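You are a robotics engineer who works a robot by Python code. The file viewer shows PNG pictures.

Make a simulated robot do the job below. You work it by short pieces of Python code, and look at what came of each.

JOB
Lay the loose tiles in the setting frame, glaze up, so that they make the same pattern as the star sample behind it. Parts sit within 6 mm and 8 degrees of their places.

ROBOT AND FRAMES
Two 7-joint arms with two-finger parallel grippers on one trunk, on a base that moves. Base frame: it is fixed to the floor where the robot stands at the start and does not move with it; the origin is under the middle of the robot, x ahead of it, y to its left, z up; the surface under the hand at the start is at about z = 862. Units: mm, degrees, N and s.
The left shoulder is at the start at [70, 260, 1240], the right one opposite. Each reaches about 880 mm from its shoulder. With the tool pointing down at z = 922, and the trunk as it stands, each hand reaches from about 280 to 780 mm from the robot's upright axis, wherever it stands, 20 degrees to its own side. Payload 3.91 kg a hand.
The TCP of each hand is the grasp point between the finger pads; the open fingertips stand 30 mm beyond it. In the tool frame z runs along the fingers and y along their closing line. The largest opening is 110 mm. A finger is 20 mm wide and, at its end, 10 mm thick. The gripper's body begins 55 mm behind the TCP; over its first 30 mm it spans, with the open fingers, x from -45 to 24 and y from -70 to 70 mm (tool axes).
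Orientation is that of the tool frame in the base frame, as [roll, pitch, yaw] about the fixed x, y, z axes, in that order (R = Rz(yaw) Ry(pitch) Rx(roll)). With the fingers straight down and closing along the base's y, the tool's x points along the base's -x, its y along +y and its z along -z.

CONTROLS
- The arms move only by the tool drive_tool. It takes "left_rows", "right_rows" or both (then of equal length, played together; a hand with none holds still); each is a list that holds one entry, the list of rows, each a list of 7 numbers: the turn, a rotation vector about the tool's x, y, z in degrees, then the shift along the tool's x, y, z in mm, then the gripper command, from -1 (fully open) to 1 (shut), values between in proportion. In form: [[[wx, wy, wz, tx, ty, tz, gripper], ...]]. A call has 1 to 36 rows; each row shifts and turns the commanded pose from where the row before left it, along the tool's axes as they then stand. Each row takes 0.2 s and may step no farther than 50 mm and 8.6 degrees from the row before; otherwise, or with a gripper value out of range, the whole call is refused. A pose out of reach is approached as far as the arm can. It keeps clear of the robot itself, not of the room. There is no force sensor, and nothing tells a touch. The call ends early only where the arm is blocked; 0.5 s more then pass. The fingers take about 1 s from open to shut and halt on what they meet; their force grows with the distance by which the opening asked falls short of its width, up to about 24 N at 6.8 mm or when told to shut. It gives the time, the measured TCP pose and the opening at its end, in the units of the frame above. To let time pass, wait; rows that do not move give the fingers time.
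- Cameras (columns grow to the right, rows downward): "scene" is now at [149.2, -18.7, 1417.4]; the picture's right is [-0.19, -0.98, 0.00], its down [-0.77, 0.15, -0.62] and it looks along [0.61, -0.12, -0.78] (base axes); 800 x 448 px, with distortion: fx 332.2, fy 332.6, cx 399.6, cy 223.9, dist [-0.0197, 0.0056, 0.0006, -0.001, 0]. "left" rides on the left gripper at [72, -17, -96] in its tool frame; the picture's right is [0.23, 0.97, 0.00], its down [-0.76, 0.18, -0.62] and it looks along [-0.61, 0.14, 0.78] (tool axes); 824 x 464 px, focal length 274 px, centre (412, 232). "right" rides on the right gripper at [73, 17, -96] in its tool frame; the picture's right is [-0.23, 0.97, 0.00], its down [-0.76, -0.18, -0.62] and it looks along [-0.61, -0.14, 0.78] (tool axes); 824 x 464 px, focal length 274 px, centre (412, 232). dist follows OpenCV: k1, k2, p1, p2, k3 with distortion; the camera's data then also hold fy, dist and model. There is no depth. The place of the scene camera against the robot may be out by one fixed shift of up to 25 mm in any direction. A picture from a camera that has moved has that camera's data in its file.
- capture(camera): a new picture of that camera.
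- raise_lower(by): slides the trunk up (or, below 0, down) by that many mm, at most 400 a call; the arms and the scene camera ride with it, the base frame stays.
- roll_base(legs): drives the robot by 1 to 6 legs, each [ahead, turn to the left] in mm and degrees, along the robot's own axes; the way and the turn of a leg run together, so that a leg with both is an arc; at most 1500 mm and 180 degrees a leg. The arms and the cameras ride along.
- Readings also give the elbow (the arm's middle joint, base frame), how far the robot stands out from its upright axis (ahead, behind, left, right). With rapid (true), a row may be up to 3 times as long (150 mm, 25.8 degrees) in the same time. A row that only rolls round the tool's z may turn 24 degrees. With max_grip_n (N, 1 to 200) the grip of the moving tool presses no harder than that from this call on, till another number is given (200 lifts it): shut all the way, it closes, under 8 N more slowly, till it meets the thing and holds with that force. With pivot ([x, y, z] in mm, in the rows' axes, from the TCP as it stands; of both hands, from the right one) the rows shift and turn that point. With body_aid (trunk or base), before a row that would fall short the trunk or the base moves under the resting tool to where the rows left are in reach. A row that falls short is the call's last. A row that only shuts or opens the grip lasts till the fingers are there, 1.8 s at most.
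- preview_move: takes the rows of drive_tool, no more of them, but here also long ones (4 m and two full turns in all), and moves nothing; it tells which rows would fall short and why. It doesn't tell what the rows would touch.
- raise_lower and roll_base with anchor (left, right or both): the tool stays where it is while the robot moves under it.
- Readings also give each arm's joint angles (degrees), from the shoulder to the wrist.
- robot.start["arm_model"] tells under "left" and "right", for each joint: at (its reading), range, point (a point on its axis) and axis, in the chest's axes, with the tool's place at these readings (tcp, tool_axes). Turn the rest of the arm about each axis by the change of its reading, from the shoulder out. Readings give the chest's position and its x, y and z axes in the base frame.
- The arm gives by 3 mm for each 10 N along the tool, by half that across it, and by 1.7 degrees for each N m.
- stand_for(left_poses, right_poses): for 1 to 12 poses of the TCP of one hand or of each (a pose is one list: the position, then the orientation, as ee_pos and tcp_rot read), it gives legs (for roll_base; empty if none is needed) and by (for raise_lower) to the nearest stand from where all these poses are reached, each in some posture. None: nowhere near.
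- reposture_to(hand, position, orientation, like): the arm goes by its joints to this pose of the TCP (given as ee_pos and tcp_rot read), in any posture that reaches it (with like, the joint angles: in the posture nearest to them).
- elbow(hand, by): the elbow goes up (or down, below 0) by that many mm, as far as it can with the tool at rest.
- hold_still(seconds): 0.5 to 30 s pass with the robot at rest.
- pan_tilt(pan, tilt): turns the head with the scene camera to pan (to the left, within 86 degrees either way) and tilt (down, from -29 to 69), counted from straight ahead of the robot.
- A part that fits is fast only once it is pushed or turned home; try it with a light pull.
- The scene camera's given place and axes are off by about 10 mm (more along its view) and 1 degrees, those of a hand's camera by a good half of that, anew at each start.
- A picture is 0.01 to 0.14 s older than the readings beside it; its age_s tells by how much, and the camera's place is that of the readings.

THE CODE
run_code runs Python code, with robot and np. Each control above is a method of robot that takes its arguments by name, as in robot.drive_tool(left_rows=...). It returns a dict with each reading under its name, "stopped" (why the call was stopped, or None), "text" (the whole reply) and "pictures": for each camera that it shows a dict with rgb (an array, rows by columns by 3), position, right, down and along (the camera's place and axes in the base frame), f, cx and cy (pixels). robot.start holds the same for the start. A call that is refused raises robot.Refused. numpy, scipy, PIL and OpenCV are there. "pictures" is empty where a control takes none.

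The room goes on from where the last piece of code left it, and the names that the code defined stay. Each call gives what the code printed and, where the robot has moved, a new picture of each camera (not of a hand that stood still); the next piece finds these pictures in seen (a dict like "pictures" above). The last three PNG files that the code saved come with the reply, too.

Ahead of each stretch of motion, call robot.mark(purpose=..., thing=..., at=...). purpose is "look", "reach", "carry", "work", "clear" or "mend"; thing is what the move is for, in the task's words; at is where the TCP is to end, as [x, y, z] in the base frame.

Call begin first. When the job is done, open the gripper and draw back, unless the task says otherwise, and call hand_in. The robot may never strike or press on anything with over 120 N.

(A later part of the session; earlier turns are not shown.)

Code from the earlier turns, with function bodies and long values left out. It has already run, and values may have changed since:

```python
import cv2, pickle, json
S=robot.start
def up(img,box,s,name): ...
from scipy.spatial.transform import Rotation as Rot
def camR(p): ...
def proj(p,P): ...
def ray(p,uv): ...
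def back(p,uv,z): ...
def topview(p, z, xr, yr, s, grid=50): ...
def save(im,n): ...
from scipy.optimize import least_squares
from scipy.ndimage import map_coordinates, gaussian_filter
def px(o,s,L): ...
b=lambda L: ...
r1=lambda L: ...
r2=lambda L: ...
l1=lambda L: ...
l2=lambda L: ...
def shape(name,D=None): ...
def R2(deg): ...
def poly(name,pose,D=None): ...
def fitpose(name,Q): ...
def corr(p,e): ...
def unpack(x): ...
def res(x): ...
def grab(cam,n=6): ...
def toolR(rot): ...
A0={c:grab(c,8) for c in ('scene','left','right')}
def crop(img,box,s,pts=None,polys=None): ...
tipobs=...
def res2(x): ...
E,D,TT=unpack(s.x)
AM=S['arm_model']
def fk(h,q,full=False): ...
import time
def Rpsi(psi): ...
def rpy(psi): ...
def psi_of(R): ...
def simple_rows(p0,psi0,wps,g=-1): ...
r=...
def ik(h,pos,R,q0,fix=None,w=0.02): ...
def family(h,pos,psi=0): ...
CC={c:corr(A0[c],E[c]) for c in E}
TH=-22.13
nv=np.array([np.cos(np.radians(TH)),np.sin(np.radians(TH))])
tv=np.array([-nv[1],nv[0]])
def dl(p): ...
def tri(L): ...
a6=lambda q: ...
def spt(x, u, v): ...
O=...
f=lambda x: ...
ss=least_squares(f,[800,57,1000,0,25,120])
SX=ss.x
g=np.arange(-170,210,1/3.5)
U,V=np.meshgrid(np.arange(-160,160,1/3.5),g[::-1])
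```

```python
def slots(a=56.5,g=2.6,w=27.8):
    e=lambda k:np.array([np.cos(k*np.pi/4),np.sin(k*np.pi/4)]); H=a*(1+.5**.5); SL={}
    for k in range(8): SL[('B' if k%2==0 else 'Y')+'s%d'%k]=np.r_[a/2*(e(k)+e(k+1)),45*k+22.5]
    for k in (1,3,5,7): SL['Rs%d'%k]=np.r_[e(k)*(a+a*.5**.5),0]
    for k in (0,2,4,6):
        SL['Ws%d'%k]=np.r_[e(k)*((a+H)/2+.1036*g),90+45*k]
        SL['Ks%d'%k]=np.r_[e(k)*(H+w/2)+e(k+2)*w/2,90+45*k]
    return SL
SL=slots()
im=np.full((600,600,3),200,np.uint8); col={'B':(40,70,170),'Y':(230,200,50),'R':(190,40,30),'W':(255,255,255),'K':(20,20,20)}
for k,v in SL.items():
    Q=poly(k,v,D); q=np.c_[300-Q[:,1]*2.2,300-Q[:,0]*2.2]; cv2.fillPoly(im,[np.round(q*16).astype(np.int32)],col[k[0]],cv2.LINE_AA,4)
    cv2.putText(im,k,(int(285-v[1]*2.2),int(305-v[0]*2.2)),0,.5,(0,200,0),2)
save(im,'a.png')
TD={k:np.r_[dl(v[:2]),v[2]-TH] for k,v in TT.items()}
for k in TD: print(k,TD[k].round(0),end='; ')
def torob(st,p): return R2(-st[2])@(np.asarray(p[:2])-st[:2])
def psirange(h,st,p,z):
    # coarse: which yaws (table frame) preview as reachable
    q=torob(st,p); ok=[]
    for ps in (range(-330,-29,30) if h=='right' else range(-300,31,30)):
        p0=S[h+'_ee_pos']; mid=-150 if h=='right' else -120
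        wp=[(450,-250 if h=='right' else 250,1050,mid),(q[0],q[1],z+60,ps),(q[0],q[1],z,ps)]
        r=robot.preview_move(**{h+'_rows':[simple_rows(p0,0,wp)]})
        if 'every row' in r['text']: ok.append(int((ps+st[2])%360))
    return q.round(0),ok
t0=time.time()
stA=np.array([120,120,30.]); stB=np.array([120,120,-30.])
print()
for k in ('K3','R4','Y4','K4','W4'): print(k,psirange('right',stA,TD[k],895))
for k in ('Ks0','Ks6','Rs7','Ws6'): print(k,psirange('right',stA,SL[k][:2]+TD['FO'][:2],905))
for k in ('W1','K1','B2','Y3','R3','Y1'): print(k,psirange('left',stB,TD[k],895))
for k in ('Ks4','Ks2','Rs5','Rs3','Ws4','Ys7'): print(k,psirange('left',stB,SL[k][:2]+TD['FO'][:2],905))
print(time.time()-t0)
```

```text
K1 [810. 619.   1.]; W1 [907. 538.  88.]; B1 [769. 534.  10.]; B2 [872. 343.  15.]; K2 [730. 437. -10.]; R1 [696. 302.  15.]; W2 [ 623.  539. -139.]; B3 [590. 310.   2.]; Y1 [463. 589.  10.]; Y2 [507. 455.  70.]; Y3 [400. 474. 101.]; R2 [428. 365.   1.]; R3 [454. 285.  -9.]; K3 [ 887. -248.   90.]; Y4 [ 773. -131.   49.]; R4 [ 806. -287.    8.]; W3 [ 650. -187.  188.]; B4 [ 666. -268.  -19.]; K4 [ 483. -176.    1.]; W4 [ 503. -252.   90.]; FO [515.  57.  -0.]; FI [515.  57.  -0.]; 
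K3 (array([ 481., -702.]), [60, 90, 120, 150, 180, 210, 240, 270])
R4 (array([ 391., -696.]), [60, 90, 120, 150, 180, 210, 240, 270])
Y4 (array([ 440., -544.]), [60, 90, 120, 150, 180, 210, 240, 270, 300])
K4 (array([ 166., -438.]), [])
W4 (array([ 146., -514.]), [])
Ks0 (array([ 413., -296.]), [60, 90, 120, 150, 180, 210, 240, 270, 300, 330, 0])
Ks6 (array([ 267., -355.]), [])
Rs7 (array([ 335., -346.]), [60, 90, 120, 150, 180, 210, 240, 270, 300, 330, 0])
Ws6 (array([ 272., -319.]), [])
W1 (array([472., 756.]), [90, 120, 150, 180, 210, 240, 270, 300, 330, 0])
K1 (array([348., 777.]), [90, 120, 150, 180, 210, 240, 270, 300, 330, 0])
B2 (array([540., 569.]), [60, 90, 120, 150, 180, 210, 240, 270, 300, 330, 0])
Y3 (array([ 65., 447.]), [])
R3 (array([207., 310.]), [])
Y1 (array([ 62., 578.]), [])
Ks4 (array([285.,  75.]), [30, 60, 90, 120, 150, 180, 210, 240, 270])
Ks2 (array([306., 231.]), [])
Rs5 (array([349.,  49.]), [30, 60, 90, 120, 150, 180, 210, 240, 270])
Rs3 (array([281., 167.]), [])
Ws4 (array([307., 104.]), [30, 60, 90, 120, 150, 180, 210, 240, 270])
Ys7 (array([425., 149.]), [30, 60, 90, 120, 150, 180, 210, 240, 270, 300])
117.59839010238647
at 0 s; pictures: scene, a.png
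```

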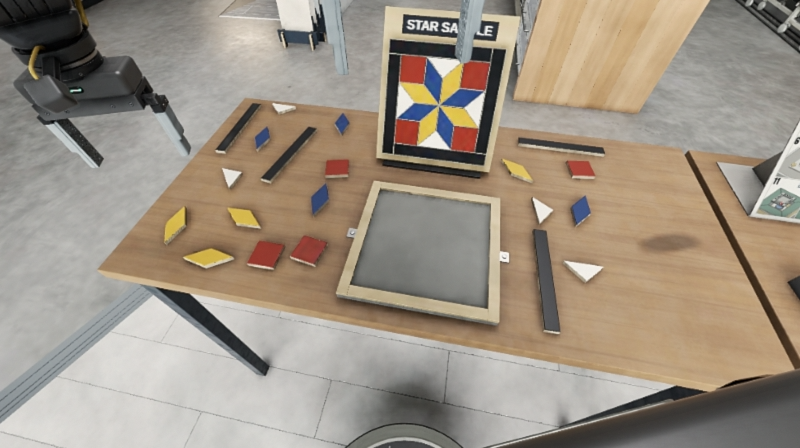

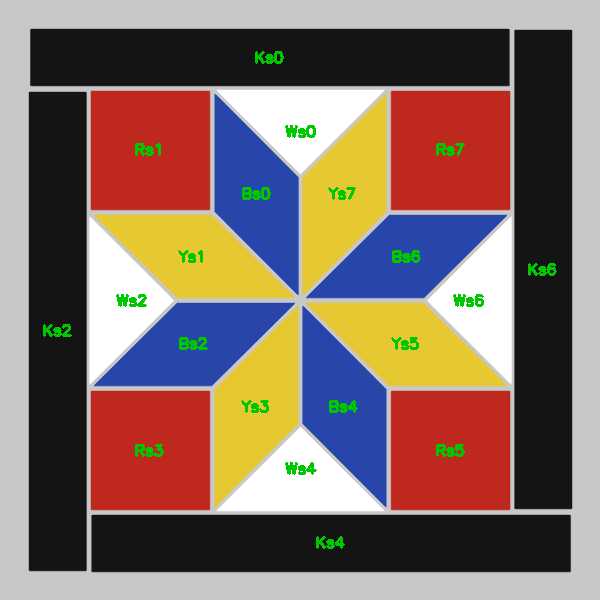

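```python
def b2(p_dl): return np.asarray(p_dl[0])*nv+np.asarray(p_dl[1])*tv
CMD={h:dict(p=np.array(S[h+'_ee_pos'],float),psi=0.,R=Rpsi(0),g=-1.) for h in ('left','right')}
LAST=S; LOG=[]
gw=lambda w:float(np.clip(1-2*w/110,-1,1))
def trap(t,r=0.2):
    t=np.clip(t,0,1); v=1/(1-r)
    return np.where(t<r,v*t*t/(2*r),np.where(t>1-r,1-v*(1-t)**2/(2*r),v*(t-r/2)))
def bez(p0,psi0,p1,psi1,h0=0,h1=0,nmin=3,vmax=46,wmax=8.3,t0=0.0,t1=1.0,c0=None,c1=None):
    p0=np.array(p0,float); p1=np.array(p1,float)
    c0=p0+[0,0,h0] if c0 is None else np.array(c0,float); c1=p1+[0,0,h1] if c1 is None else np.array(c1,float)
    for n in range(nmin,80):
        u=np.arange(n+1)/n; t=trap(u,0.15)[:,None]
        P=(1-t)**3*p0+3*t*(1-t)**2*c0+3*t*t*(1-t)*c1+t**3*p1
        ps=psi0+(psi1-psi0)*trap((u-t0)/(t1-t0),0.12)
        if np.linalg.norm(np.diff(P,axis=0),axis=1).max()<=vmax and np.abs(np.diff(ps)).max()<=wmax: break
    return [(P[i],float(ps[i])) for i in range(1,n+1)]
def mkrows(h,seq):
    # seq: (pos,psi,g[,R])
    p=CMD[h]['p']; R=CMD[h]['R']; rows=[]
    for s_ in seq:
        Rn=s_[3] if len(s_)>3 else Rpsi(s_[1])
        rows.append([float(v) for v in np.r_[np.degrees(Rot.from_matrix(R.T@Rn).as_rotvec()),R.T@(s_[0]-p),s_[2]]]); p=np.array(s_[0],float); R=Rn
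    return rows
def pv(**seqs):
    return robot.preview_move(**{h+'_rows':[mkrows(h,s_)] for h,s_ in seqs.items()})['text']
def go(grip=None,**seqs):
    global LAST
    kw={h+'_rows':[mkrows(h,s_)] for h,s_ in seqs.items()}
    if grip: kw['max_grip_n']=grip
    r=robot.drive_tool(**kw); LAST=r
    for h,s_ in seqs.items():
        e=s_[-1]; CMD[h]=dict(p=np.array(e[0],float),psi=e[1],g=e[2],R=e[3] if len(e)>3 else Rpsi(e[1]))
        Rm=toolR(r[h+'_tcp_rot']); er=np.degrees(Rot.from_matrix(Rm@CMD[h]['R'].T).as_rotvec())
        print(h,'t',r['time'],'pos',r[h+'_ee_pos'],'dpos',(r[h+'_ee_pos']-CMD[h]['p']).round(1),'drot',er.round(2),'psi %.1f'%e[1],'w',r[h+'_width'],'j',np.round(r[h+'_joint angles']).astype(int).tolist())
    if r['stopped']: print('STOPPED',r['stopped'],r['text'])
    return r
def withg(path,g0,g1=None,a=0.0,bb=0.6):
    n=len(path); g1=g0 if g1 is None else g1
    return [(p,ps,g0+(g1-g0)*float(np.clip(((i+1)/n-a)/(bb-a),0,1))) for i,(p,ps) in enumerate(path)]
pR=bez(CMD['right']['p'],0,[*TT['K4'][:2],990],TT['K4'][2]-180,c0=CMD['right']['p']+[0,-80,-30],h1=100)
pL=bez(CMD['left']['p'],0,[*TT['R3'][:2],950],TT['R3'][2]-90,c0=CMD['left']['p']+[-10,-50,-20],h1=60,nmin=len(pR))
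sL=withg(pL,-1,gw(74),0.55,1); sR=withg(pR,-1,gw(46),0.55,1)
print(len(sL),len(sR),pv(left=sL,right=sR)); print(sL[13],sR[13])
```

```text
28 28 every row is in reach
(array([ 543.96,  167.54, 1051.75]), -60.538739048764036, -1.0) (array([ 414.96, -242.19, 1161.5 ]), -100.3417183116204, -1.0)
at 0 s; pictures: scene
```

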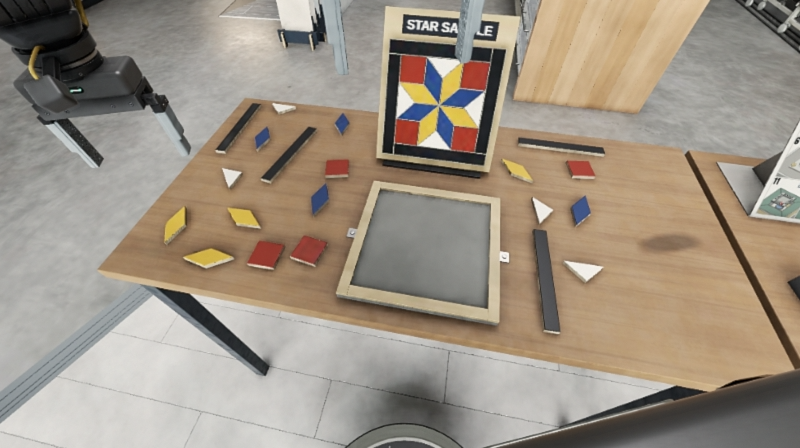

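```python
PICS=[]
def rec(h,tag,n=5):
    p=grab(h,n); p['cam']=h; p['tag']=tag
    if h!='scene':
        p['ee']=np.array(LAST[h+'_ee_pos'],float); p['rot']=toolR(LAST[h+'_tcp_rot']); p['w']=LAST[h+'_width']; p['cmd']=dict(CMD[h])
    PICS.append(p); return p
for h in ('left','right'):
    p=A0[h]; p.update(cam=h,tag='start',ee=np.array(S[h+'_ee_pos'],float),rot=toolR(S[h+'_tcp_rot']),w=S[h+'_width'],cmd=dict(CMD[h])); PICS.append(p)
A0['scene'].update(cam='scene',tag='start'); PICS.append(A0['scene'])
robot.mark(purpose='reach',thing='red square tile',at=[float(v) for v in sL[-1][0]])
r=go(left=sL[:16],right=sR[:16])
for h in ('left','right'):
    p=rec(h,'way'); print(p['rot'].T@(p['position']-p['ee']))
save(np.vstack([PICS[-2]['rgb'],PICS[-1]['rgb']]),'a.png')
r=go(left=sL[16:],right=sR[16:])
for h in ('left','right'):
    p=rec(h,'pre'); print(p['rot'].T@(p['position']-p['ee']))
print(r['text'])
```

```text
left t 4.8 pos [541.0, 147.2, 1034.3] dpos [ 1.2 -0.6 -0.3] drot [-0.03 -0.22  0.07] psi -70.4 w 109.9 j [114, 16, -119, 98, -65, 19, 100]
right t 4.8 pos [407.5, -270.1, 1129.6] dpos [ 1.1 -0.4 -2.8] drot [0.04 0.09 0.03] psi -116.6 w 107.3 j [138, 38, -124, 131, -65, 26, -66]
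[ 74.17 -17.44 -97.59]
[ 73.62  16.87 -97.03]
left t 7.9 pos [526.8, 93.3, 948.7] dpos [-1.5  0.3 -1.3] drot [-0.02 -0.22  0.18] psi -121.1 w 73.6 j [108, 6, -128, 95, -53, 14, 57]
right t 7.9 pos [380.5, -345.1, 988.9] dpos [-0.   0.2 -1.1] drot [-0.09  0.04  0.18] psi -200.7 w 45.9 j [118, 53, -127, 135, -68, 2, 8]
[ 75.1  -17.59 -96.53]
[ 74.56  16.28 -96.27]
time: 7.9
left_ee_pos: [526.8, 93.3, 948.7]
left_tcp_rot: [179.8, -0.1, 59.1]
left_width: 73.6
left_joint angles: [107.8, 6.2, -127.5, 95.3, -53.2, 14.5, 57.0]
left_elbow: [436.0, 282.1, 1338.8]
right_ee_pos: [380.5, -345.1, 988.9]
right_tcp_rot: [179.9, 0.0, -20.5]
right_width: 45.9
right_joint angles: [117.7, 52.8, -127.2, 135.2, -68.5, 1.5, 7.8]
right_elbow: [300.0, -550.3, 1334.6]
left joints allow a turn about the tool's z of: [230.0, -120.0]
right joints allow a turn about the tool's z of: [160.0, -180.0]
trunk travel left (down, up): [-750.0, 190.0]
robot x, y, heading: [-0.1, -3.5, 0.0]
stands out: [588.0, 284.0, 346.0, 624.0]
chest position: [-0.2, -0.3, 1241.7]
chest axes: [[1.0, 0.0, -0.0002], [0.0, 1.0, 0.0001], [0.0002, -0.0001, 1.0]]
head pan, tilt: [-10.8, 51.4]
at 8 s; pictures: scene, right, left, a.png
```

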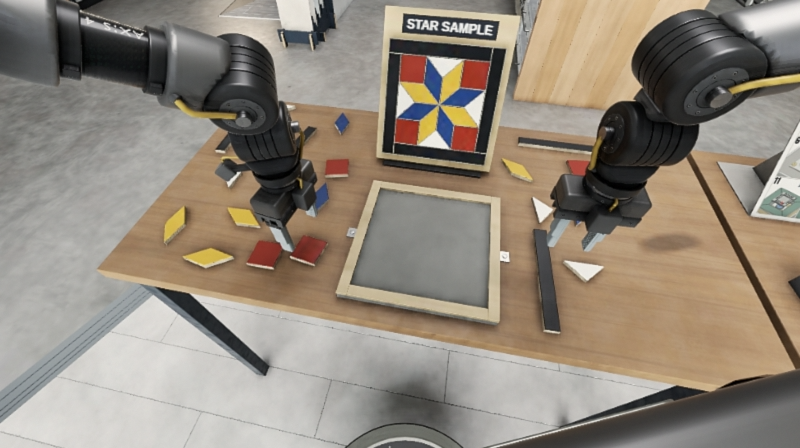

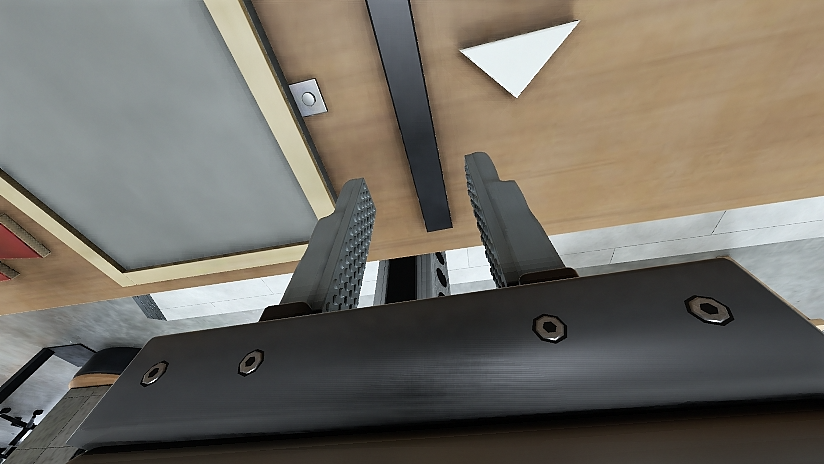

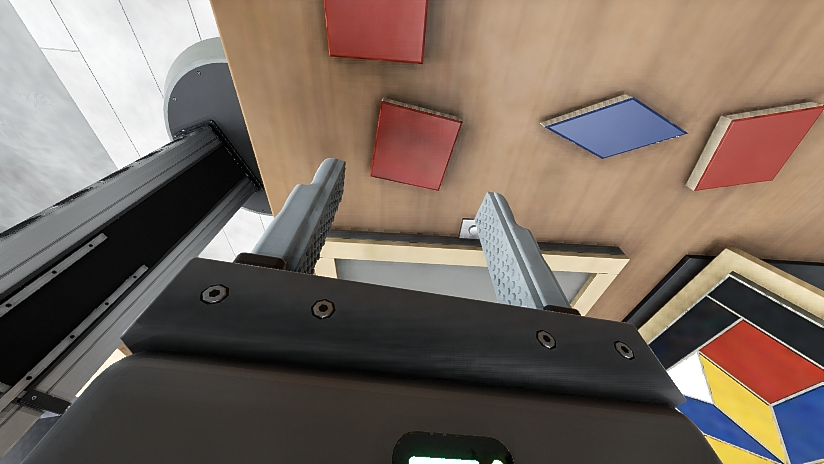

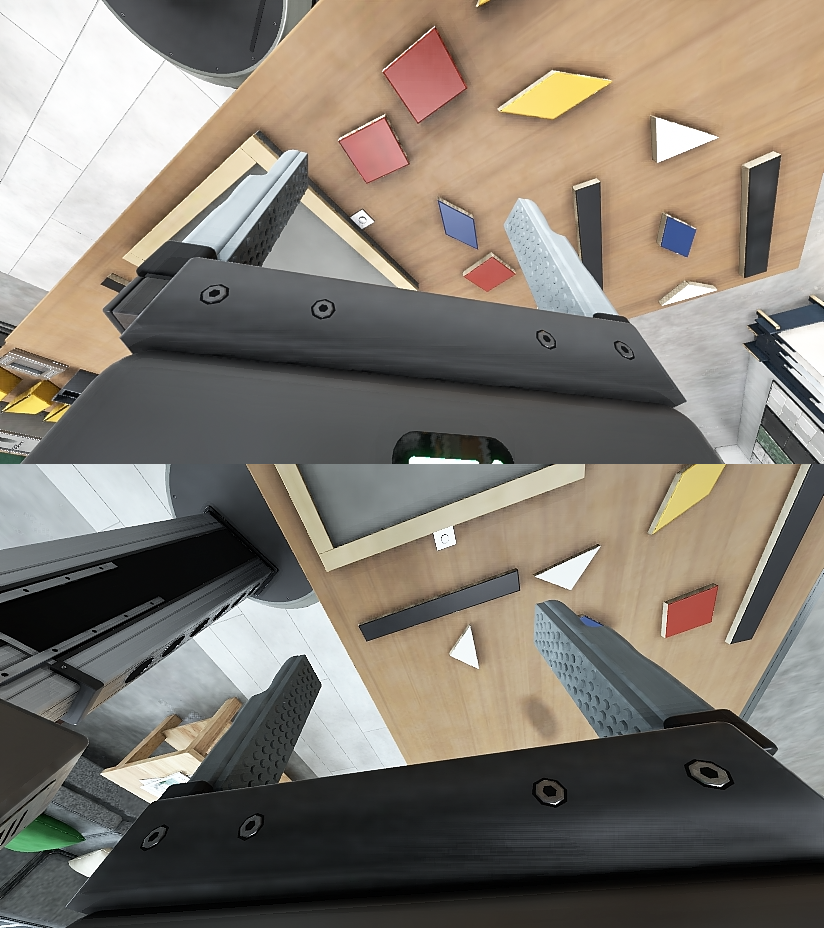

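```python
pl=PICS[-2]; pr=PICS[-1]
save(crop(pl['rgb'],(310,40,720,300),3.6),'a.png')
save(crop(pr['rgb'],(90,0,600,310),3),'b.png')
for p in PICS:
    if p['cam']!='scene': print(p['cam'],p['tag'],p['cmd']['R'].T@(p['position']-p['cmd']['p']),p['rot'].T@(p['position']-p['cmd']['p']),p['rot'].T@(p['position']-p['ee']),(camR(p)@p['rot']).round(4)[2])
```

```text
left start [ 72.7 -14.5 -97.2] [ 72.7 -14.5 -97.2] [ 72.7 -14.5 -97.2] [-0.61  0.14  0.78]
right start [ 71.6  17.  -95.9] [ 71.6   17.17 -95.87] [ 71.6   17.17 -95.87] [-0.61 -0.14  0.78]
left way [ 73.34 -16.98 -97.14] [ 73.19 -16.55 -97.32] [ 74.17 -17.44 -97.59] [-0.61  0.14  0.78]
right way [ 73.76  18.21 -94.15] [ 73.75  18.08 -94.18] [ 73.62  16.87 -97.03] [-0.61 -0.14  0.78]
left pre [ 74.37 -19.63 -95.3 ] [ 74.6  -19.06 -95.24] [ 75.1  -17.59 -96.53] [-0.61  0.14  0.78]
right pre [ 74.53  15.71 -95.2 ] [ 74.48  16.12 -95.17] [ 74.56  16.28 -96.27] [-0.6  -0.14  0.78]
at 8 s; pictures: a.png, b.png
```

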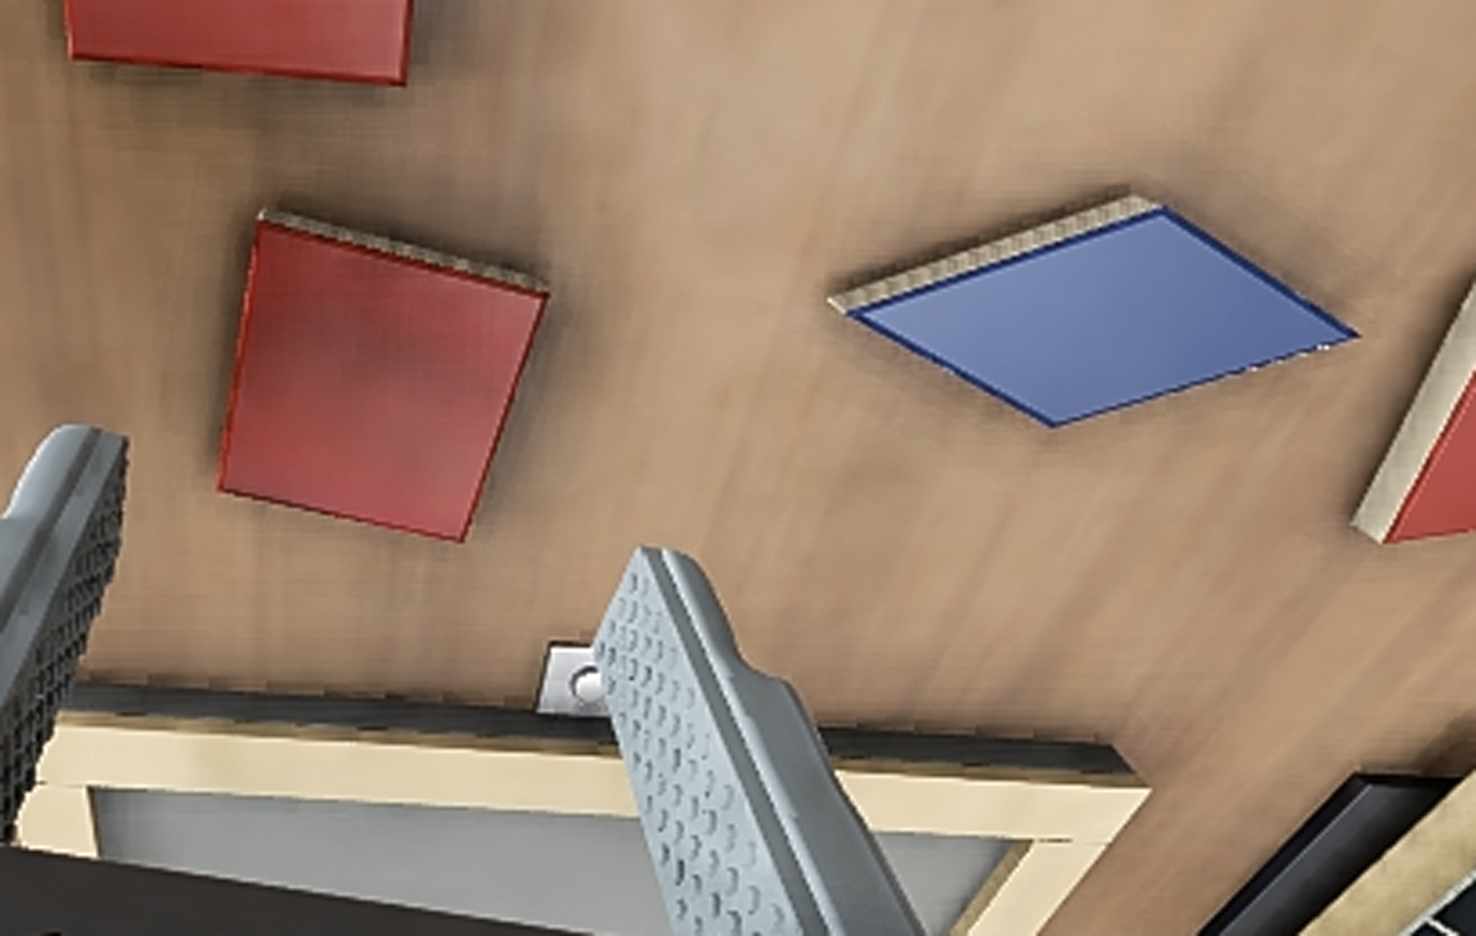

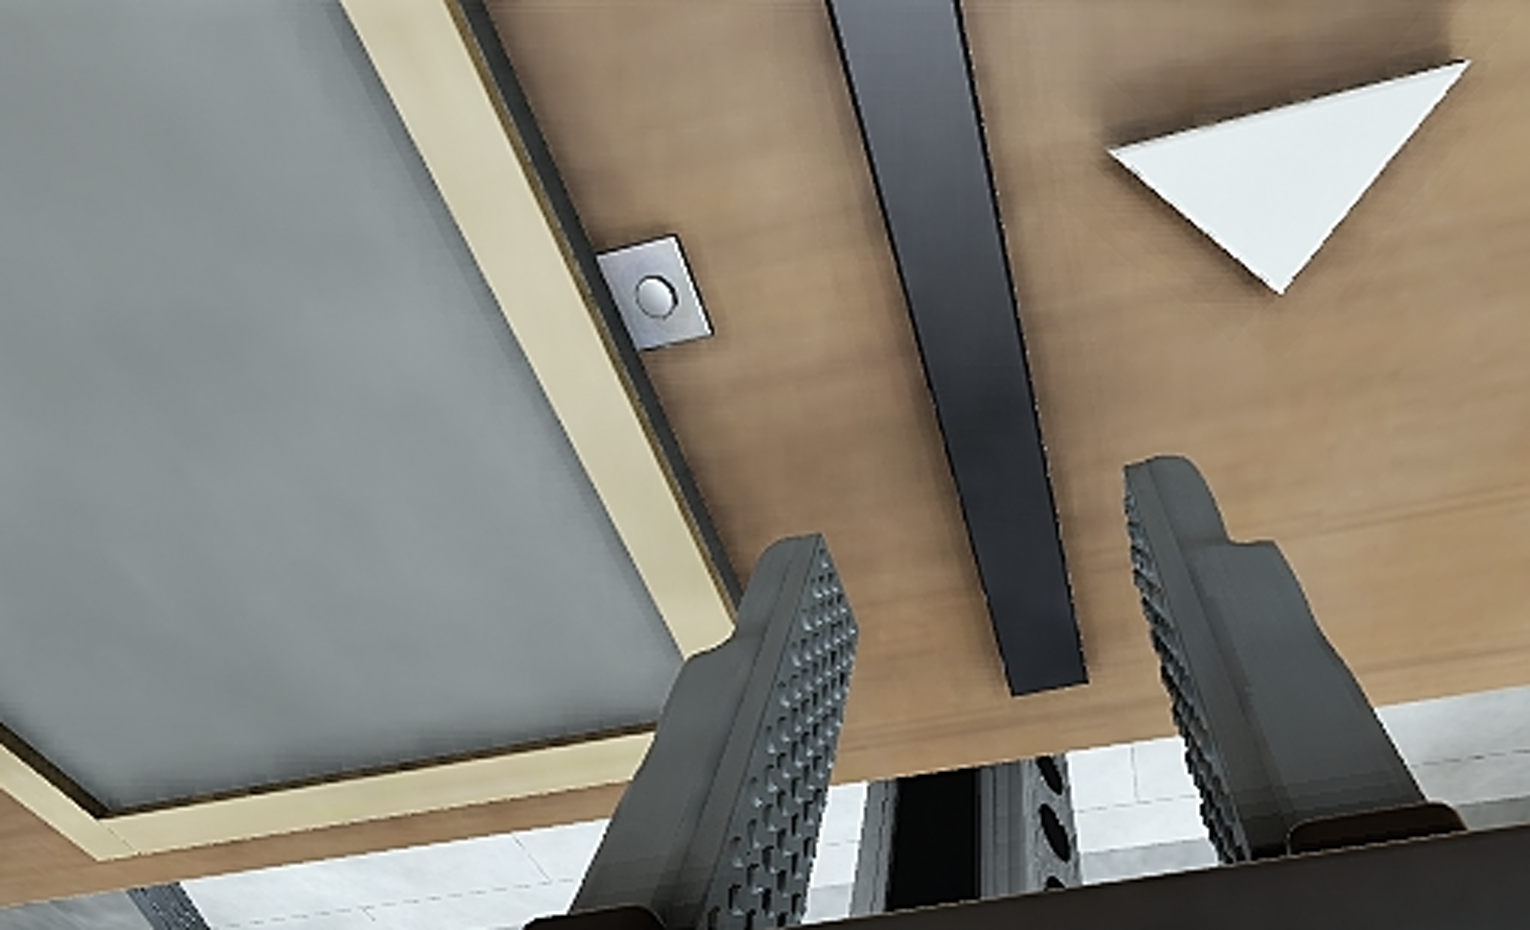

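```python
open('vis.py','w').write(r'''
from scipy.sparse import lil_matrix
from scipy.ndimage import gaussian_filter1d
sig=lambda x:1/(1+np.exp(-np.clip(x,-30,30)))
BODY={'left':[(190,252),(632,318),(695,405),(735,464),(10,464),(98,300),(135,262)],'right':[(148,332),(728,252),(824,330),(824,464),(45,464)]}
def toolpose(p): return p['ee0']+p['d'][:3]+standshift(p), Rot.from_rotvec(np.radians(p['d'][3:])).as_matrix()@p['R0']
def standshift(p): return 0
def camof(p):
    if p['cam']=='scene':
        q=corr(p,G['Es']); q['position']=q['position']+p['d'][:3]; R=camR(q)@Rot.from_rotvec(np.radians(p['d'][3:])).as_matrix().T
    else:
        t,Rt=toolpose(p); m=G['M'+p['cam']]; q={k:p[k] for k in ('f','cx','cy','rgb')}
        q['f']=p['f']*(1+m[6]/100); q['position']=t+Rt@m[:3]; R=Rot.from_rotvec(np.radians(m[3:6])).as_matrix()@RM0[p['cam']]@Rt.T
    q['right'],q['down'],q['along']=R; return q
def prep(p):
    p.setdefault('d',np.zeros(6)); p.setdefault('obs',[]); p.setdefault('state',dict(STATE))
    if p['cam']!='scene':
        h=p['cam']; Rc=camR(p).T@RM0[h]; U,_,Vt=np.linalg.svd(Rc+p['rot']); p['R0']=U@Vt
        p['eec']=p['position']-p['R0']@PM0[h]; p['ee0']=(p['ee']+p['eec'])/2
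def ent3(p,key,P2,dz=0):
    e=ENT[key]
    if e['kind']=='held':
        t,Rt=toolpose(p); x=e['x']
        Q=shape(e['name'],G)if P2 is None else P2
        Q=np.c_[Q,np.full(len(Q),dz)]@(Rot.from_rotvec(np.radians([x[4],x[5],0])).as_matrix()@Rot.from_euler('z',x[2],degrees=True).as_matrix()).T+[x[0],x[1],x[3]]
        return (Q*[-1,1,-1])@Rt.T+t      # held coords: level frame of the hand (x=look direction, z up)
    x=ENT['FO']['x'] if key=='FI' else e['x']
    Q=(shape(e['name'],G) if P2 is None else P2)@R2(x[2]).T+x[:2]
    z={'loose':G['zT'],'frame':G['zF'],'placed':G['zP']}[e['kind']]
    return np.c_[Q,np.full(len(Q),z+dz)]
def occl(p):
    H,W=p['rgb'].shape[:2]; m=np.zeros((H,W),np.uint8)
    if p['cam']=='scene': return m
    c=camof(p); t,Rt=toolpose(p); cv2.fillPoly(m,[np.array(BODY[p['cam']],np.int32)],1); w=p['w']/2
    for s in (1,-1):
        for (z0,z1,th) in ((30.5,5,11),(12,-60,20)):
            Q=np.array([[x,s*y,z] for x in (-10.5,10.5) for y in (w-.5,w+th+1) for z in (z0,z1)])@Rt.T+t
            cv2.fillConvexPoly(m,cv2.convexHull(np.round(proj(c,Q)).astype(np.int32)),1)
    return cv2.dilate(m,np.ones((7,7),np.uint8))
def member(t,C,cin):
    R,Gc,B=C[...,0],C[...,1],C[...,2]; s=R+Gc+B+40
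    if t=='R': return sig(((R-Gc)/s-.125)/.02)
    if t=='B': return sig(((B-R)/s-.06)/.025)
    if t=='Y': return sig(((Gc-B)/s-.115)/.015)*sig((.10-(R-Gc)/s)/.015)
    if t=='K': return sig((cin.mean()+12-C.mean(-1))/7)*sig((16-np.abs(R-B))/5)
    return np.exp(-(np.linalg.norm(C-cin,axis=-1)/(38 if t=='W' else 45))**2)
def measure(p,rng=4,keys=None,minlen=10):
    c=camof(p); img=p['rgb'].astype(np.float32); H,W=img.shape[:2]; m0=occl(p); mh=m0.copy(); out=[]; p['pts']=[]
    allk=list(p['state'].values())+['FO','FI']
    for key in allk:
        if ENT[key]['kind']=='held':
            if ENT[key]['hand']!=p['cam']: continue
            Q=proj(c,np.r_[ent3(p,key,None,1),ent3(p,key,None,-10)]); mm=np.zeros_like(m0)
            if Q.min()>-5e3: cv2.fillConvexPoly(mm,cv2.convexHull(np.round(Q).astype(np.int32)),1)
            mh|=cv2.dilate(mm,np.ones((7,7),np.uint8))
    for key in (keys or allk):
        e=ENT[key]; t=e['name'][0]
        if e['kind']=='held' and e['hand']!=p['cam']: continue
        m=m0 if e['kind']=='held' else mh
        V=ent3(p,key,None); n=len(V)
        for i in range(n):
            A,Bv=V[i],V[(i+1)%n]; L=np.linalg.norm(Bv-A); u=(Bv-A)/L; no=np.cross(u,[0,0,1.]); no/=np.linalg.norm(no)
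            if key=='FI':
                no=-no; mid=(A+Bv)/2
                strips=[k for k in p['state'].values() if ENT[k]['kind']=='placed' and k[0]=='K']
                if any(np.linalg.norm(ENT[k]['x'][:2]-mid[:2])<45 for k in strips) and (c['position']-mid)@no>-15: continue
            mg=5 if t in 'WYB' else 3
            s=np.arange(mg,L-mg,.5); X=A+s[:,None]*u; uv=proj(c,X)
            dist=np.linalg.norm(X-c['position'],axis=1)
            ok=(uv[:,0]>rng+3)&(uv[:,0]<W-rng-4)&(uv[:,1]>rng+3)&(uv[:,1]<H-rng-4)&(dist<(750 if p['cam']!='scene' else 1200))
            ok[ok]=m[uv[ok,1].round().astype(int),uv[ok,0].round().astype(int)]==0
            if ok.sum()<6: continue
            X=X[ok]; uv=uv[ok]; s=s[ok]
            tg=uv[-1]-uv[0]; Lp=np.linalg.norm(tg)
            if Lp<minlen: continue
            tg/=Lp; nr=np.array([-tg[1],tg[0]])
            if (proj(c,X[len(X)//2]+no)-uv[len(X)//2])@nr<0: nr=-nr
            al=(uv-uv[0])@tg; _,idx=np.unique((al/3).astype(int),return_index=True); idx=idx[1:] if len(idx)>4 else idx
            X=X[idx]; uv=uv[idx]; s=s[idx]
            ts=np.arange(-rng-2.5,rng+2.51,.25); of=np.arange(-1.5,1.6,.75)
            Q=uv[:,None,None]+ts[None,:,None,None]*nr+of[None,None,:,None]*tg
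            C=np.stack([map_coordinates(img[...,k],[Q[...,1],Q[...,0]],order=1,mode='nearest') for k in range(3)],-1).mean(2)
            qi=proj(c,X-no*(9 if t=='F' else 6)) if t!='W' else proj(c,X*.45+V.mean(0)*.55)
            ci=np.stack([map_coordinates(img[...,k],[qi[:,1],qi[:,0]],order=1,mode='nearest') for k in range(3)],-1)
            gm=np.linalg.norm(gaussian_filter1d(C,1.6,axis=1,order=1),axis=-1)*4
            pts=[]; ss=[]
            for j in range(len(uv)):
                cin=np.median(ci[max(0,j-3):j+4],0); mm=member(t,C[j],cin); cs=np.r_[0,np.cumsum(mm)]
                k=np.arange(10,len(ts)-10); din=(cs[k-2]-cs[k-9])/7; dout=(cs[k+10]-cs[k+3])/7
                sc=np.sqrt(gm[j,k])*np.clip(din-dout,0,1)*np.exp(-(ts[k]/(1.3*rng))**2); kk=k[np.argmax(sc)]
                if (din-dout)[kk-10]<.3 or gm[j,kk]<7: continue
                kk=kk-3+np.argmax(gm[j,kk-3:kk+4]); wv=np.clip(gm[j,kk-3:kk+4]-.4*gm[j,kk],0,None)
                q=uv[j]+nr*(ts[kk-3:kk+4]@wv/wv.sum())
                if m[int(round(q[1])),int(round(q[0]))]: continue
                pts.append(q); ss.append(s[j])
            if len(pts)<max(3,.4*len(uv)): continue
            pts=np.array(pts); ss=np.array(ss); a=(pts-uv[0])@tg; o=(pts-uv[0])@nr
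            ii,jj=np.triu_indices(len(a),1); good=np.abs(a[ii]-a[jj])>.3*np.ptp(a)
            sl=np.median((o[ii]-o[jj])[good]/(a[ii]-a[jj])[good]); ic=np.median(o-sl*a); inl=np.abs(o-sl*a-ic)<.6
            if inl.sum()<max(3,.5*len(a)) or abs(sl)>.15: continue
            sl,ic=np.polyfit(a[inl],o[inl],1); p['pts']+=list(pts[inl])
            aa=np.percentile(a[inl],[12,88]); sg=np.hypot(.2,.6/np.sqrt(inl.sum()))*(1.5 if p['cam']=='scene' else 1)
            for av in aa: out.append((key,i,uv[0]+tg*av+nr*(sl*av+ic),sg))
    if keys: out+=[o for o in p['obs'] if o[0] not in keys]
    p['obs']=out; return len(out)//2
def picres(p):
    if not p['obs']: return np.zeros(0)
    c=camof(p); Rc=camR(c); Vs={k:(ent3(p,k,None)-c['position'])@Rc.T for k in {o[0] for o in p['obs']}}
    if p.get('_o') is not p['obs']:
        p['_o']=p['obs']; uv=np.array([o[2] for o in p['obs']]); p['_s']=np.array([o[3] for o in p['obs']])
        p['_r']=ray(p,uv)@np.linalg.inv(camR(p))
    r=p['_r'].copy(); r[:,2]=c['f']/p['f']
    A=np.array([Vs[o[0]][o[1]] for o in p['obs']]); Bv=np.array([Vs[o[0]][(o[1]+1)%len(Vs[o[0]])] for o in p['obs']])
    N=np.cross(A,Bv); return (N*r).sum(1)/np.hypot(N[:,0],N[:,1])*p['f']/p['_s']
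def tipres(p):
    if 'tips' not in p: return np.zeros(0)
    c=camof(p); t,Rt=toolpose(p)
    return np.concatenate([(proj(c,t+Rt@[sx*G['fw'],sy*(p['w']/2+G['fo']),30])-uv)/.4 for sx,sy,uv in p['tips']])
SD=np.array([1.,1.,1.,.08,.08,.08])
def fullres(p):
    sd=p.get('sd',SD if p['cam']!='scene' else np.array([1,1,1,.03,.03,.03]))
    return np.r_[picres(p),tipres(p),p['d']/sd]
def BA(pics,free=(),ents=None,it=4,verbose=True):
    # Gauss-Newton, robust; free: names of globals
    if ents is None: ents=sorted({o[0] if o[0]!='FI' else 'FO' for p in pics for o in p['obs']})
    blocks=[('g',k) for k in free]+[('e',k) for k in ents]+[('p',i) for i in range(len(pics))]
    def get(b): return np.atleast_1d(G[b[1]] if b[0]=='g' else ENT[b[1]]['x'] if b[0]=='e' else pics[b[1]]['d']).astype(float)
    def put(b,v):
        if b[0]=='g': G[b[1]]=v.copy() if len(v)>1 else float(v[0])
        elif b[0]=='e': ENT[b[1]]['x']=v.copy()
        else: pics[b[1]]['d']=v.copy()
    off={}; n=0
    for b_ in blocks: off[b_]=n; n+=len(get(b_))
    for _ in range(it):
        Hs=np.zeros((n,n)); g=np.zeros(n); allr=[]
        for i,p in enumerate(pics):
            r0=fullres(p); no=len(p['obs']); w=np.ones(len(r0)); w[:no]=1/(1+(r0[:no]/(2.0 if _>0 else 6))**2); allr+=list(r0[:no]*p['_s']) if no else []
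            ks={o[0] if o[0]!='FI' else 'FO' for o in p['obs']}
            bl=[('g',k) for k in free if not(k[0] in 'ME' and k!={'scene':'Es'}.get(p['cam'],'M'+p['cam']))]+[('e',k) for k in ents if k in ks]+[('p',i)]
            J=[]; ix=[]
            for b_ in bl:
                v=get(b_)
                for j in range(len(v)):
                    v2=v.copy(); v2[j]+=1e-3; put(b_,v2); J.append((fullres(p)-r0)/1e-3); ix.append(off[b_]+j)
                put(b_,v)
            J=np.array(J); Hs[np.ix_(ix,ix)]+=(J*w)@J.T; g[ix]+=(J*w)@r0
        for b_ in blocks:
            if b_[0]=='p': continue
            v=get(b_); s_=slice(off[b_],off[b_]+len(v))
            mu,sd=PRI[b_[1]] if b_[0]=='g' else ENT[b_[1]].get('pri',(v,np.full(len(v),5.)))
            sd=np.atleast_1d(sd)*1.; Hs[s_,s_]+=np.diag(1/sd**2); g[s_]+=(v-mu)/sd**2
        dx=-np.linalg.solve(Hs,g)
        for b_ in blocks: v=get(b_); put(b_,v+dx[off[b_]:off[b_]+len(v)])
    cov=np.linalg.inv(Hs); sdv=np.sqrt(np.diag(cov))
    if verbose:
        print('rms px %.2f n %d'%(1.48*np.median(np.abs(allr)),len(allr)),' '.join('%s=%s±%s'%(k,np.round(get(('g',k)),2),np.round(sdv[off[('g',k)]:off[('g',k)]+len(get(('g',k)))],2)) for k in free))
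def overlay(p,box=None,s=2):
    c=camof(p); H,W=p['rgb'].shape[:2]; box=box or (0,0,W,H if p['cam']=='scene' else 340); pol=[]
    for k in list(p['state'].values())+['FO','FI']:
        if ENT[k]['kind']=='held' and ENT[k]['hand']!=p['cam']: continue
        Q=proj(c,ent3(p,k,None))
        if np.abs(Q).max()<4000: pol.append(Q)
    im=crop(p['rgb'],box,s,None,pol)
    for q in p.get('pts',[]): cv2.circle(im,tuple(np.round((q-box[:2]+.5)*s-.5).astype(int)),1,(255,0,255),-1)
    return im
''')
exec(open('vis.py').read())
RM0={}; PM0={'left':np.array([73.5,-16.8,-96.7]),'right':np.array([73.3,16.8,-96.4])}
for h in ('left','right'):
    U,_,Vt=np.linalg.svd(sum(camR(p)@p['rot'] for p in PICS if p['cam']==h)); RM0[h]=U@Vt
G={k:float(v) for k,v in D.items()}; G.update(zP=G['zT']+12,fw=9.7,fo=0.,Es=E['scene'].copy())
for h in RM0:
    p=A0[h]; G['M'+h]=np.r_[p['rot'].T@(CC[h]['position']-p['ee']),E[h][3:],0]
PRI={k:(G[k],3.) for k in D}; PRI.update(zT=(865,15),zF=(870,15),zP=(875,15),fw=(10,.4),fo=(0,.3),Es=(np.zeros(6),[18,18,22,.8,.8,.8]))
for h in RM0: PRI['M'+h]=(np.r_[PM0[h],0,0,0,0],[9,9,9,.6,.6,.6,.5])
ENT={k:dict(name=k,kind='frame' if k[0]=='F' else 'loose',x=np.array(v)) for k,v in TT.items()}
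STATE={k:k for k in TT if k[0]!='F'}
for p in PICS: prep(p)
for h in RM0: A0[h]['tips']=[(sx,sy,uv) for (sx,sy),uv in zip([(1,1),(1,-1),(-1,1),(-1,-1)],tipobs[h])]
f1=lambda q:px((310,40),3.6,[q])[0]; f2=lambda q:px((90,0),3,[q])[0]
pl['tips']=[(1,1,f1((641,547))),(-1,1,f1((592,655))),(1,-1,f1((126,437)))]
pr['tips']=[(1,-1,f2((820,534))),(-1,-1,f2((858,630))),(1,1,f2((1126,466)))]
save(np.vstack([overlay(pl,s=1.6),overlay(pr,s=1.6)]),'a.png')
```

```text
at 8 s; pictures: a.png
```

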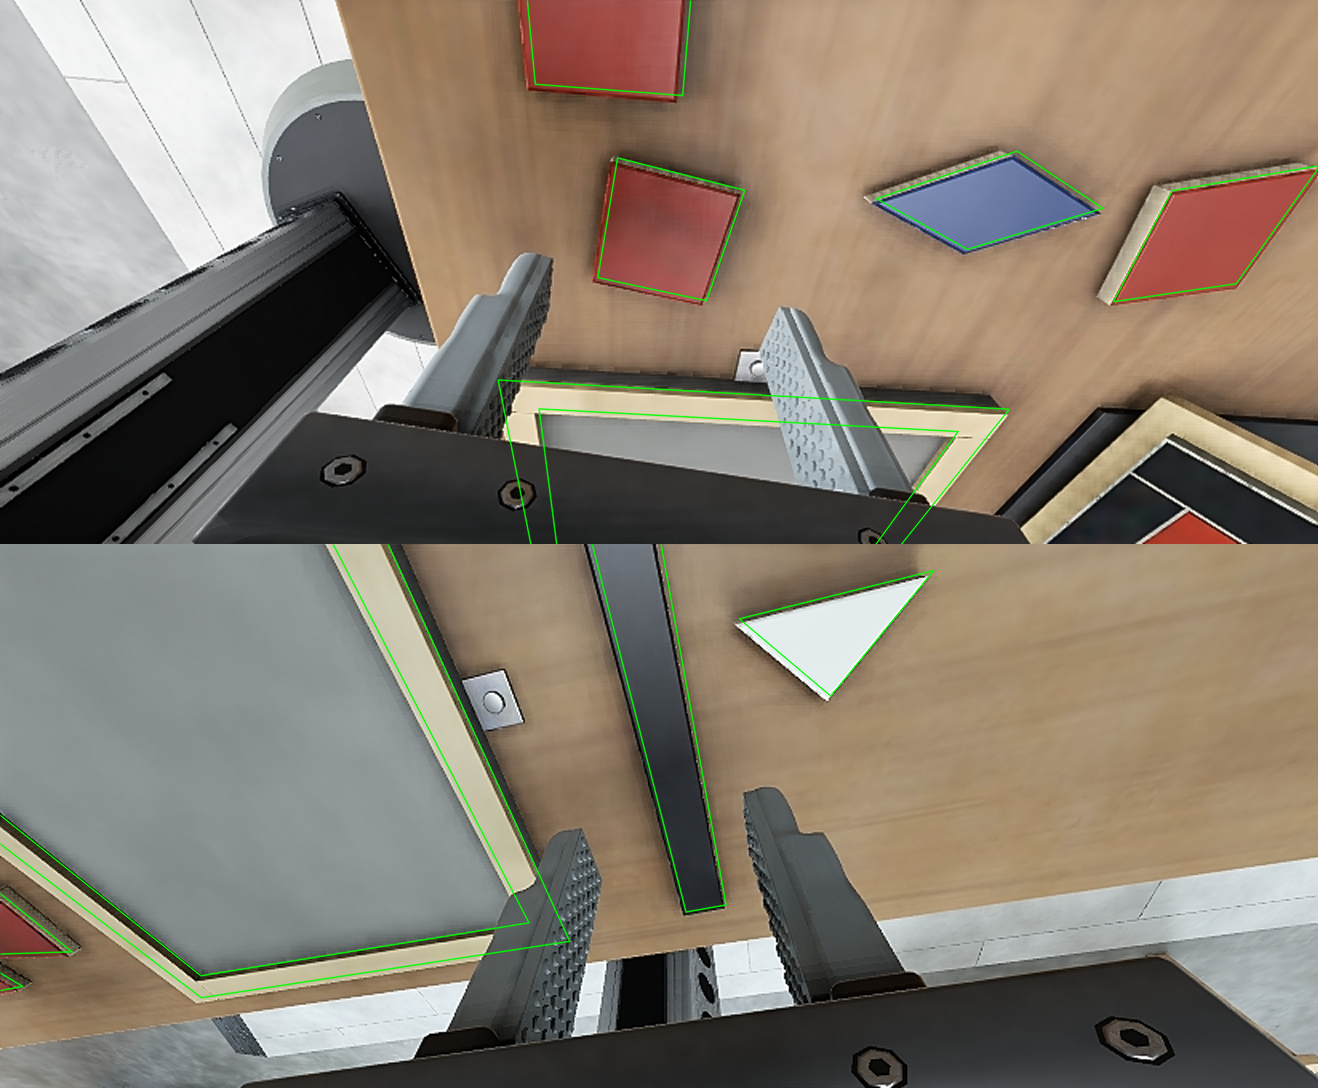

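```python
ALLF=['Mleft','Mright','Es','sR','sD','sT','KL','KW','FO','FI','zT','zF','fw','fo']
t0=time.time()
for rng_ in (7,3,2):
    print([measure(p,rng_ if p['cam']!='scene' else 2.5) for p in PICS]); BA(PICS,ALLF,verbose=rng_==2)
print(time.time()-t0)
for p in PICS:
    print(p['cam'],p['tag'],p['d'],end=' ')
    if p['cam']!='scene': t,_=toolpose(p); print('vs ee',t-p['ee'],'vs cam',t-p['eec'],'vs cmd',t-p['cmd']['p'],tipres(p)*.4)
    else: print()
save(overlay(pl,(310,0,824,300),2.8),'a.png'); save(overlay(pr,(0,0,600,310),2.4),'b.png')
```

```text
[36, 54, 73, 40, 24, 20, 14]
[36, 54, 74, 40, 24, 19, 14]
[36, 54, 74, 40, 24, 19, 14]
rms px 0.14 n 522 Mleft=[ 74.47 -18.01 -98.27   0.37   0.17   0.11   0.27]±[0.37 0.21 0.48 0.07 0.07 0.06 0.18] Mright=[ 64.37  14.1  -88.06   0.44   0.62   0.22   0.2 ]±[0.32 0.18 0.45 0.07 0.06 0.06 0.16] Es=[-3.42 20.   -6.31  0.58 -0.38 -0.3 ]±[1.36 1.37 1.31 0.07 0.07 0.06] sR=[54.53]±[0.1] sD=[53.89]±[0.12] sT=[54.07]±[0.17] KL=[217.89]±[0.47] KW=[26.43]±[0.1] FO=[288.61]±[0.41] FI=[248.85]±[0.36] zT=[858.72]±[0.7] zF=[867.18]±[0.69] fw=[9.82]±[0.07] fo=[1.13]±[0.15]
4.274515151977539
left start [-0.22  0.12  0.2   0.02  0.06  0.01] vs ee [0.16 1.28 0.44] vs cam [-0.61 -1.05 -0.05] vs cmd [0.16 1.28 0.44] [ 0.2   0.49 -0.31  0.27 -0.01  0.45 -0.06 -0.5 ]
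right start [-0.24  0.29 -0.04 -0.13  0.    0.01] vs ee [ 0.63  0.45 -0.29] vs cam [-1.1   0.12  0.21] vs cmd [ 0.63  0.45 -0.29] [-0.01 -0.23 -0.1  -0.13  0.13  0.39  0.08  0.09]
scene start [-0.05  0.02 -0.03  0.    0.   -0.  ] 
left way [-0.55  0.08 -0.24  0.   -0.02  0.04] vs ee [-1.    0.32  0.17] vs cam [-0.1  -0.15 -0.66] vs cmd [ 0.16 -0.31 -0.09] []
right way [ 0.38  0.21  0.6  -0.01 -0.04 -0.02] vs ee [0.52 0.28 0.93] vs cam [0.24 0.13 0.27] vs cmd [ 1.66 -0.14 -1.92] []
left pre [ 1.18 -0.83 -0.31 -0.04  0.08 -0.03] vs ee [ 1.23  0.01 -0.36] vs cam [ 1.12 -1.68 -0.27] vs cmd [-0.29  0.34 -1.66] [-0.16  0.15  0.06 -1.15  0.21  0.24]
right pre [-0.49  0.12 -0.13 -0.07  0.02  0.01] vs ee [ 0.25  0.16 -0.22] vs cam [-1.23  0.08 -0.03] vs cmd [ 0.22  0.34 -1.32] [ 0.21 -0.67  0.37  0.53 -0.64  0.09]
at 8 s; pictures: a.png, b.png
```

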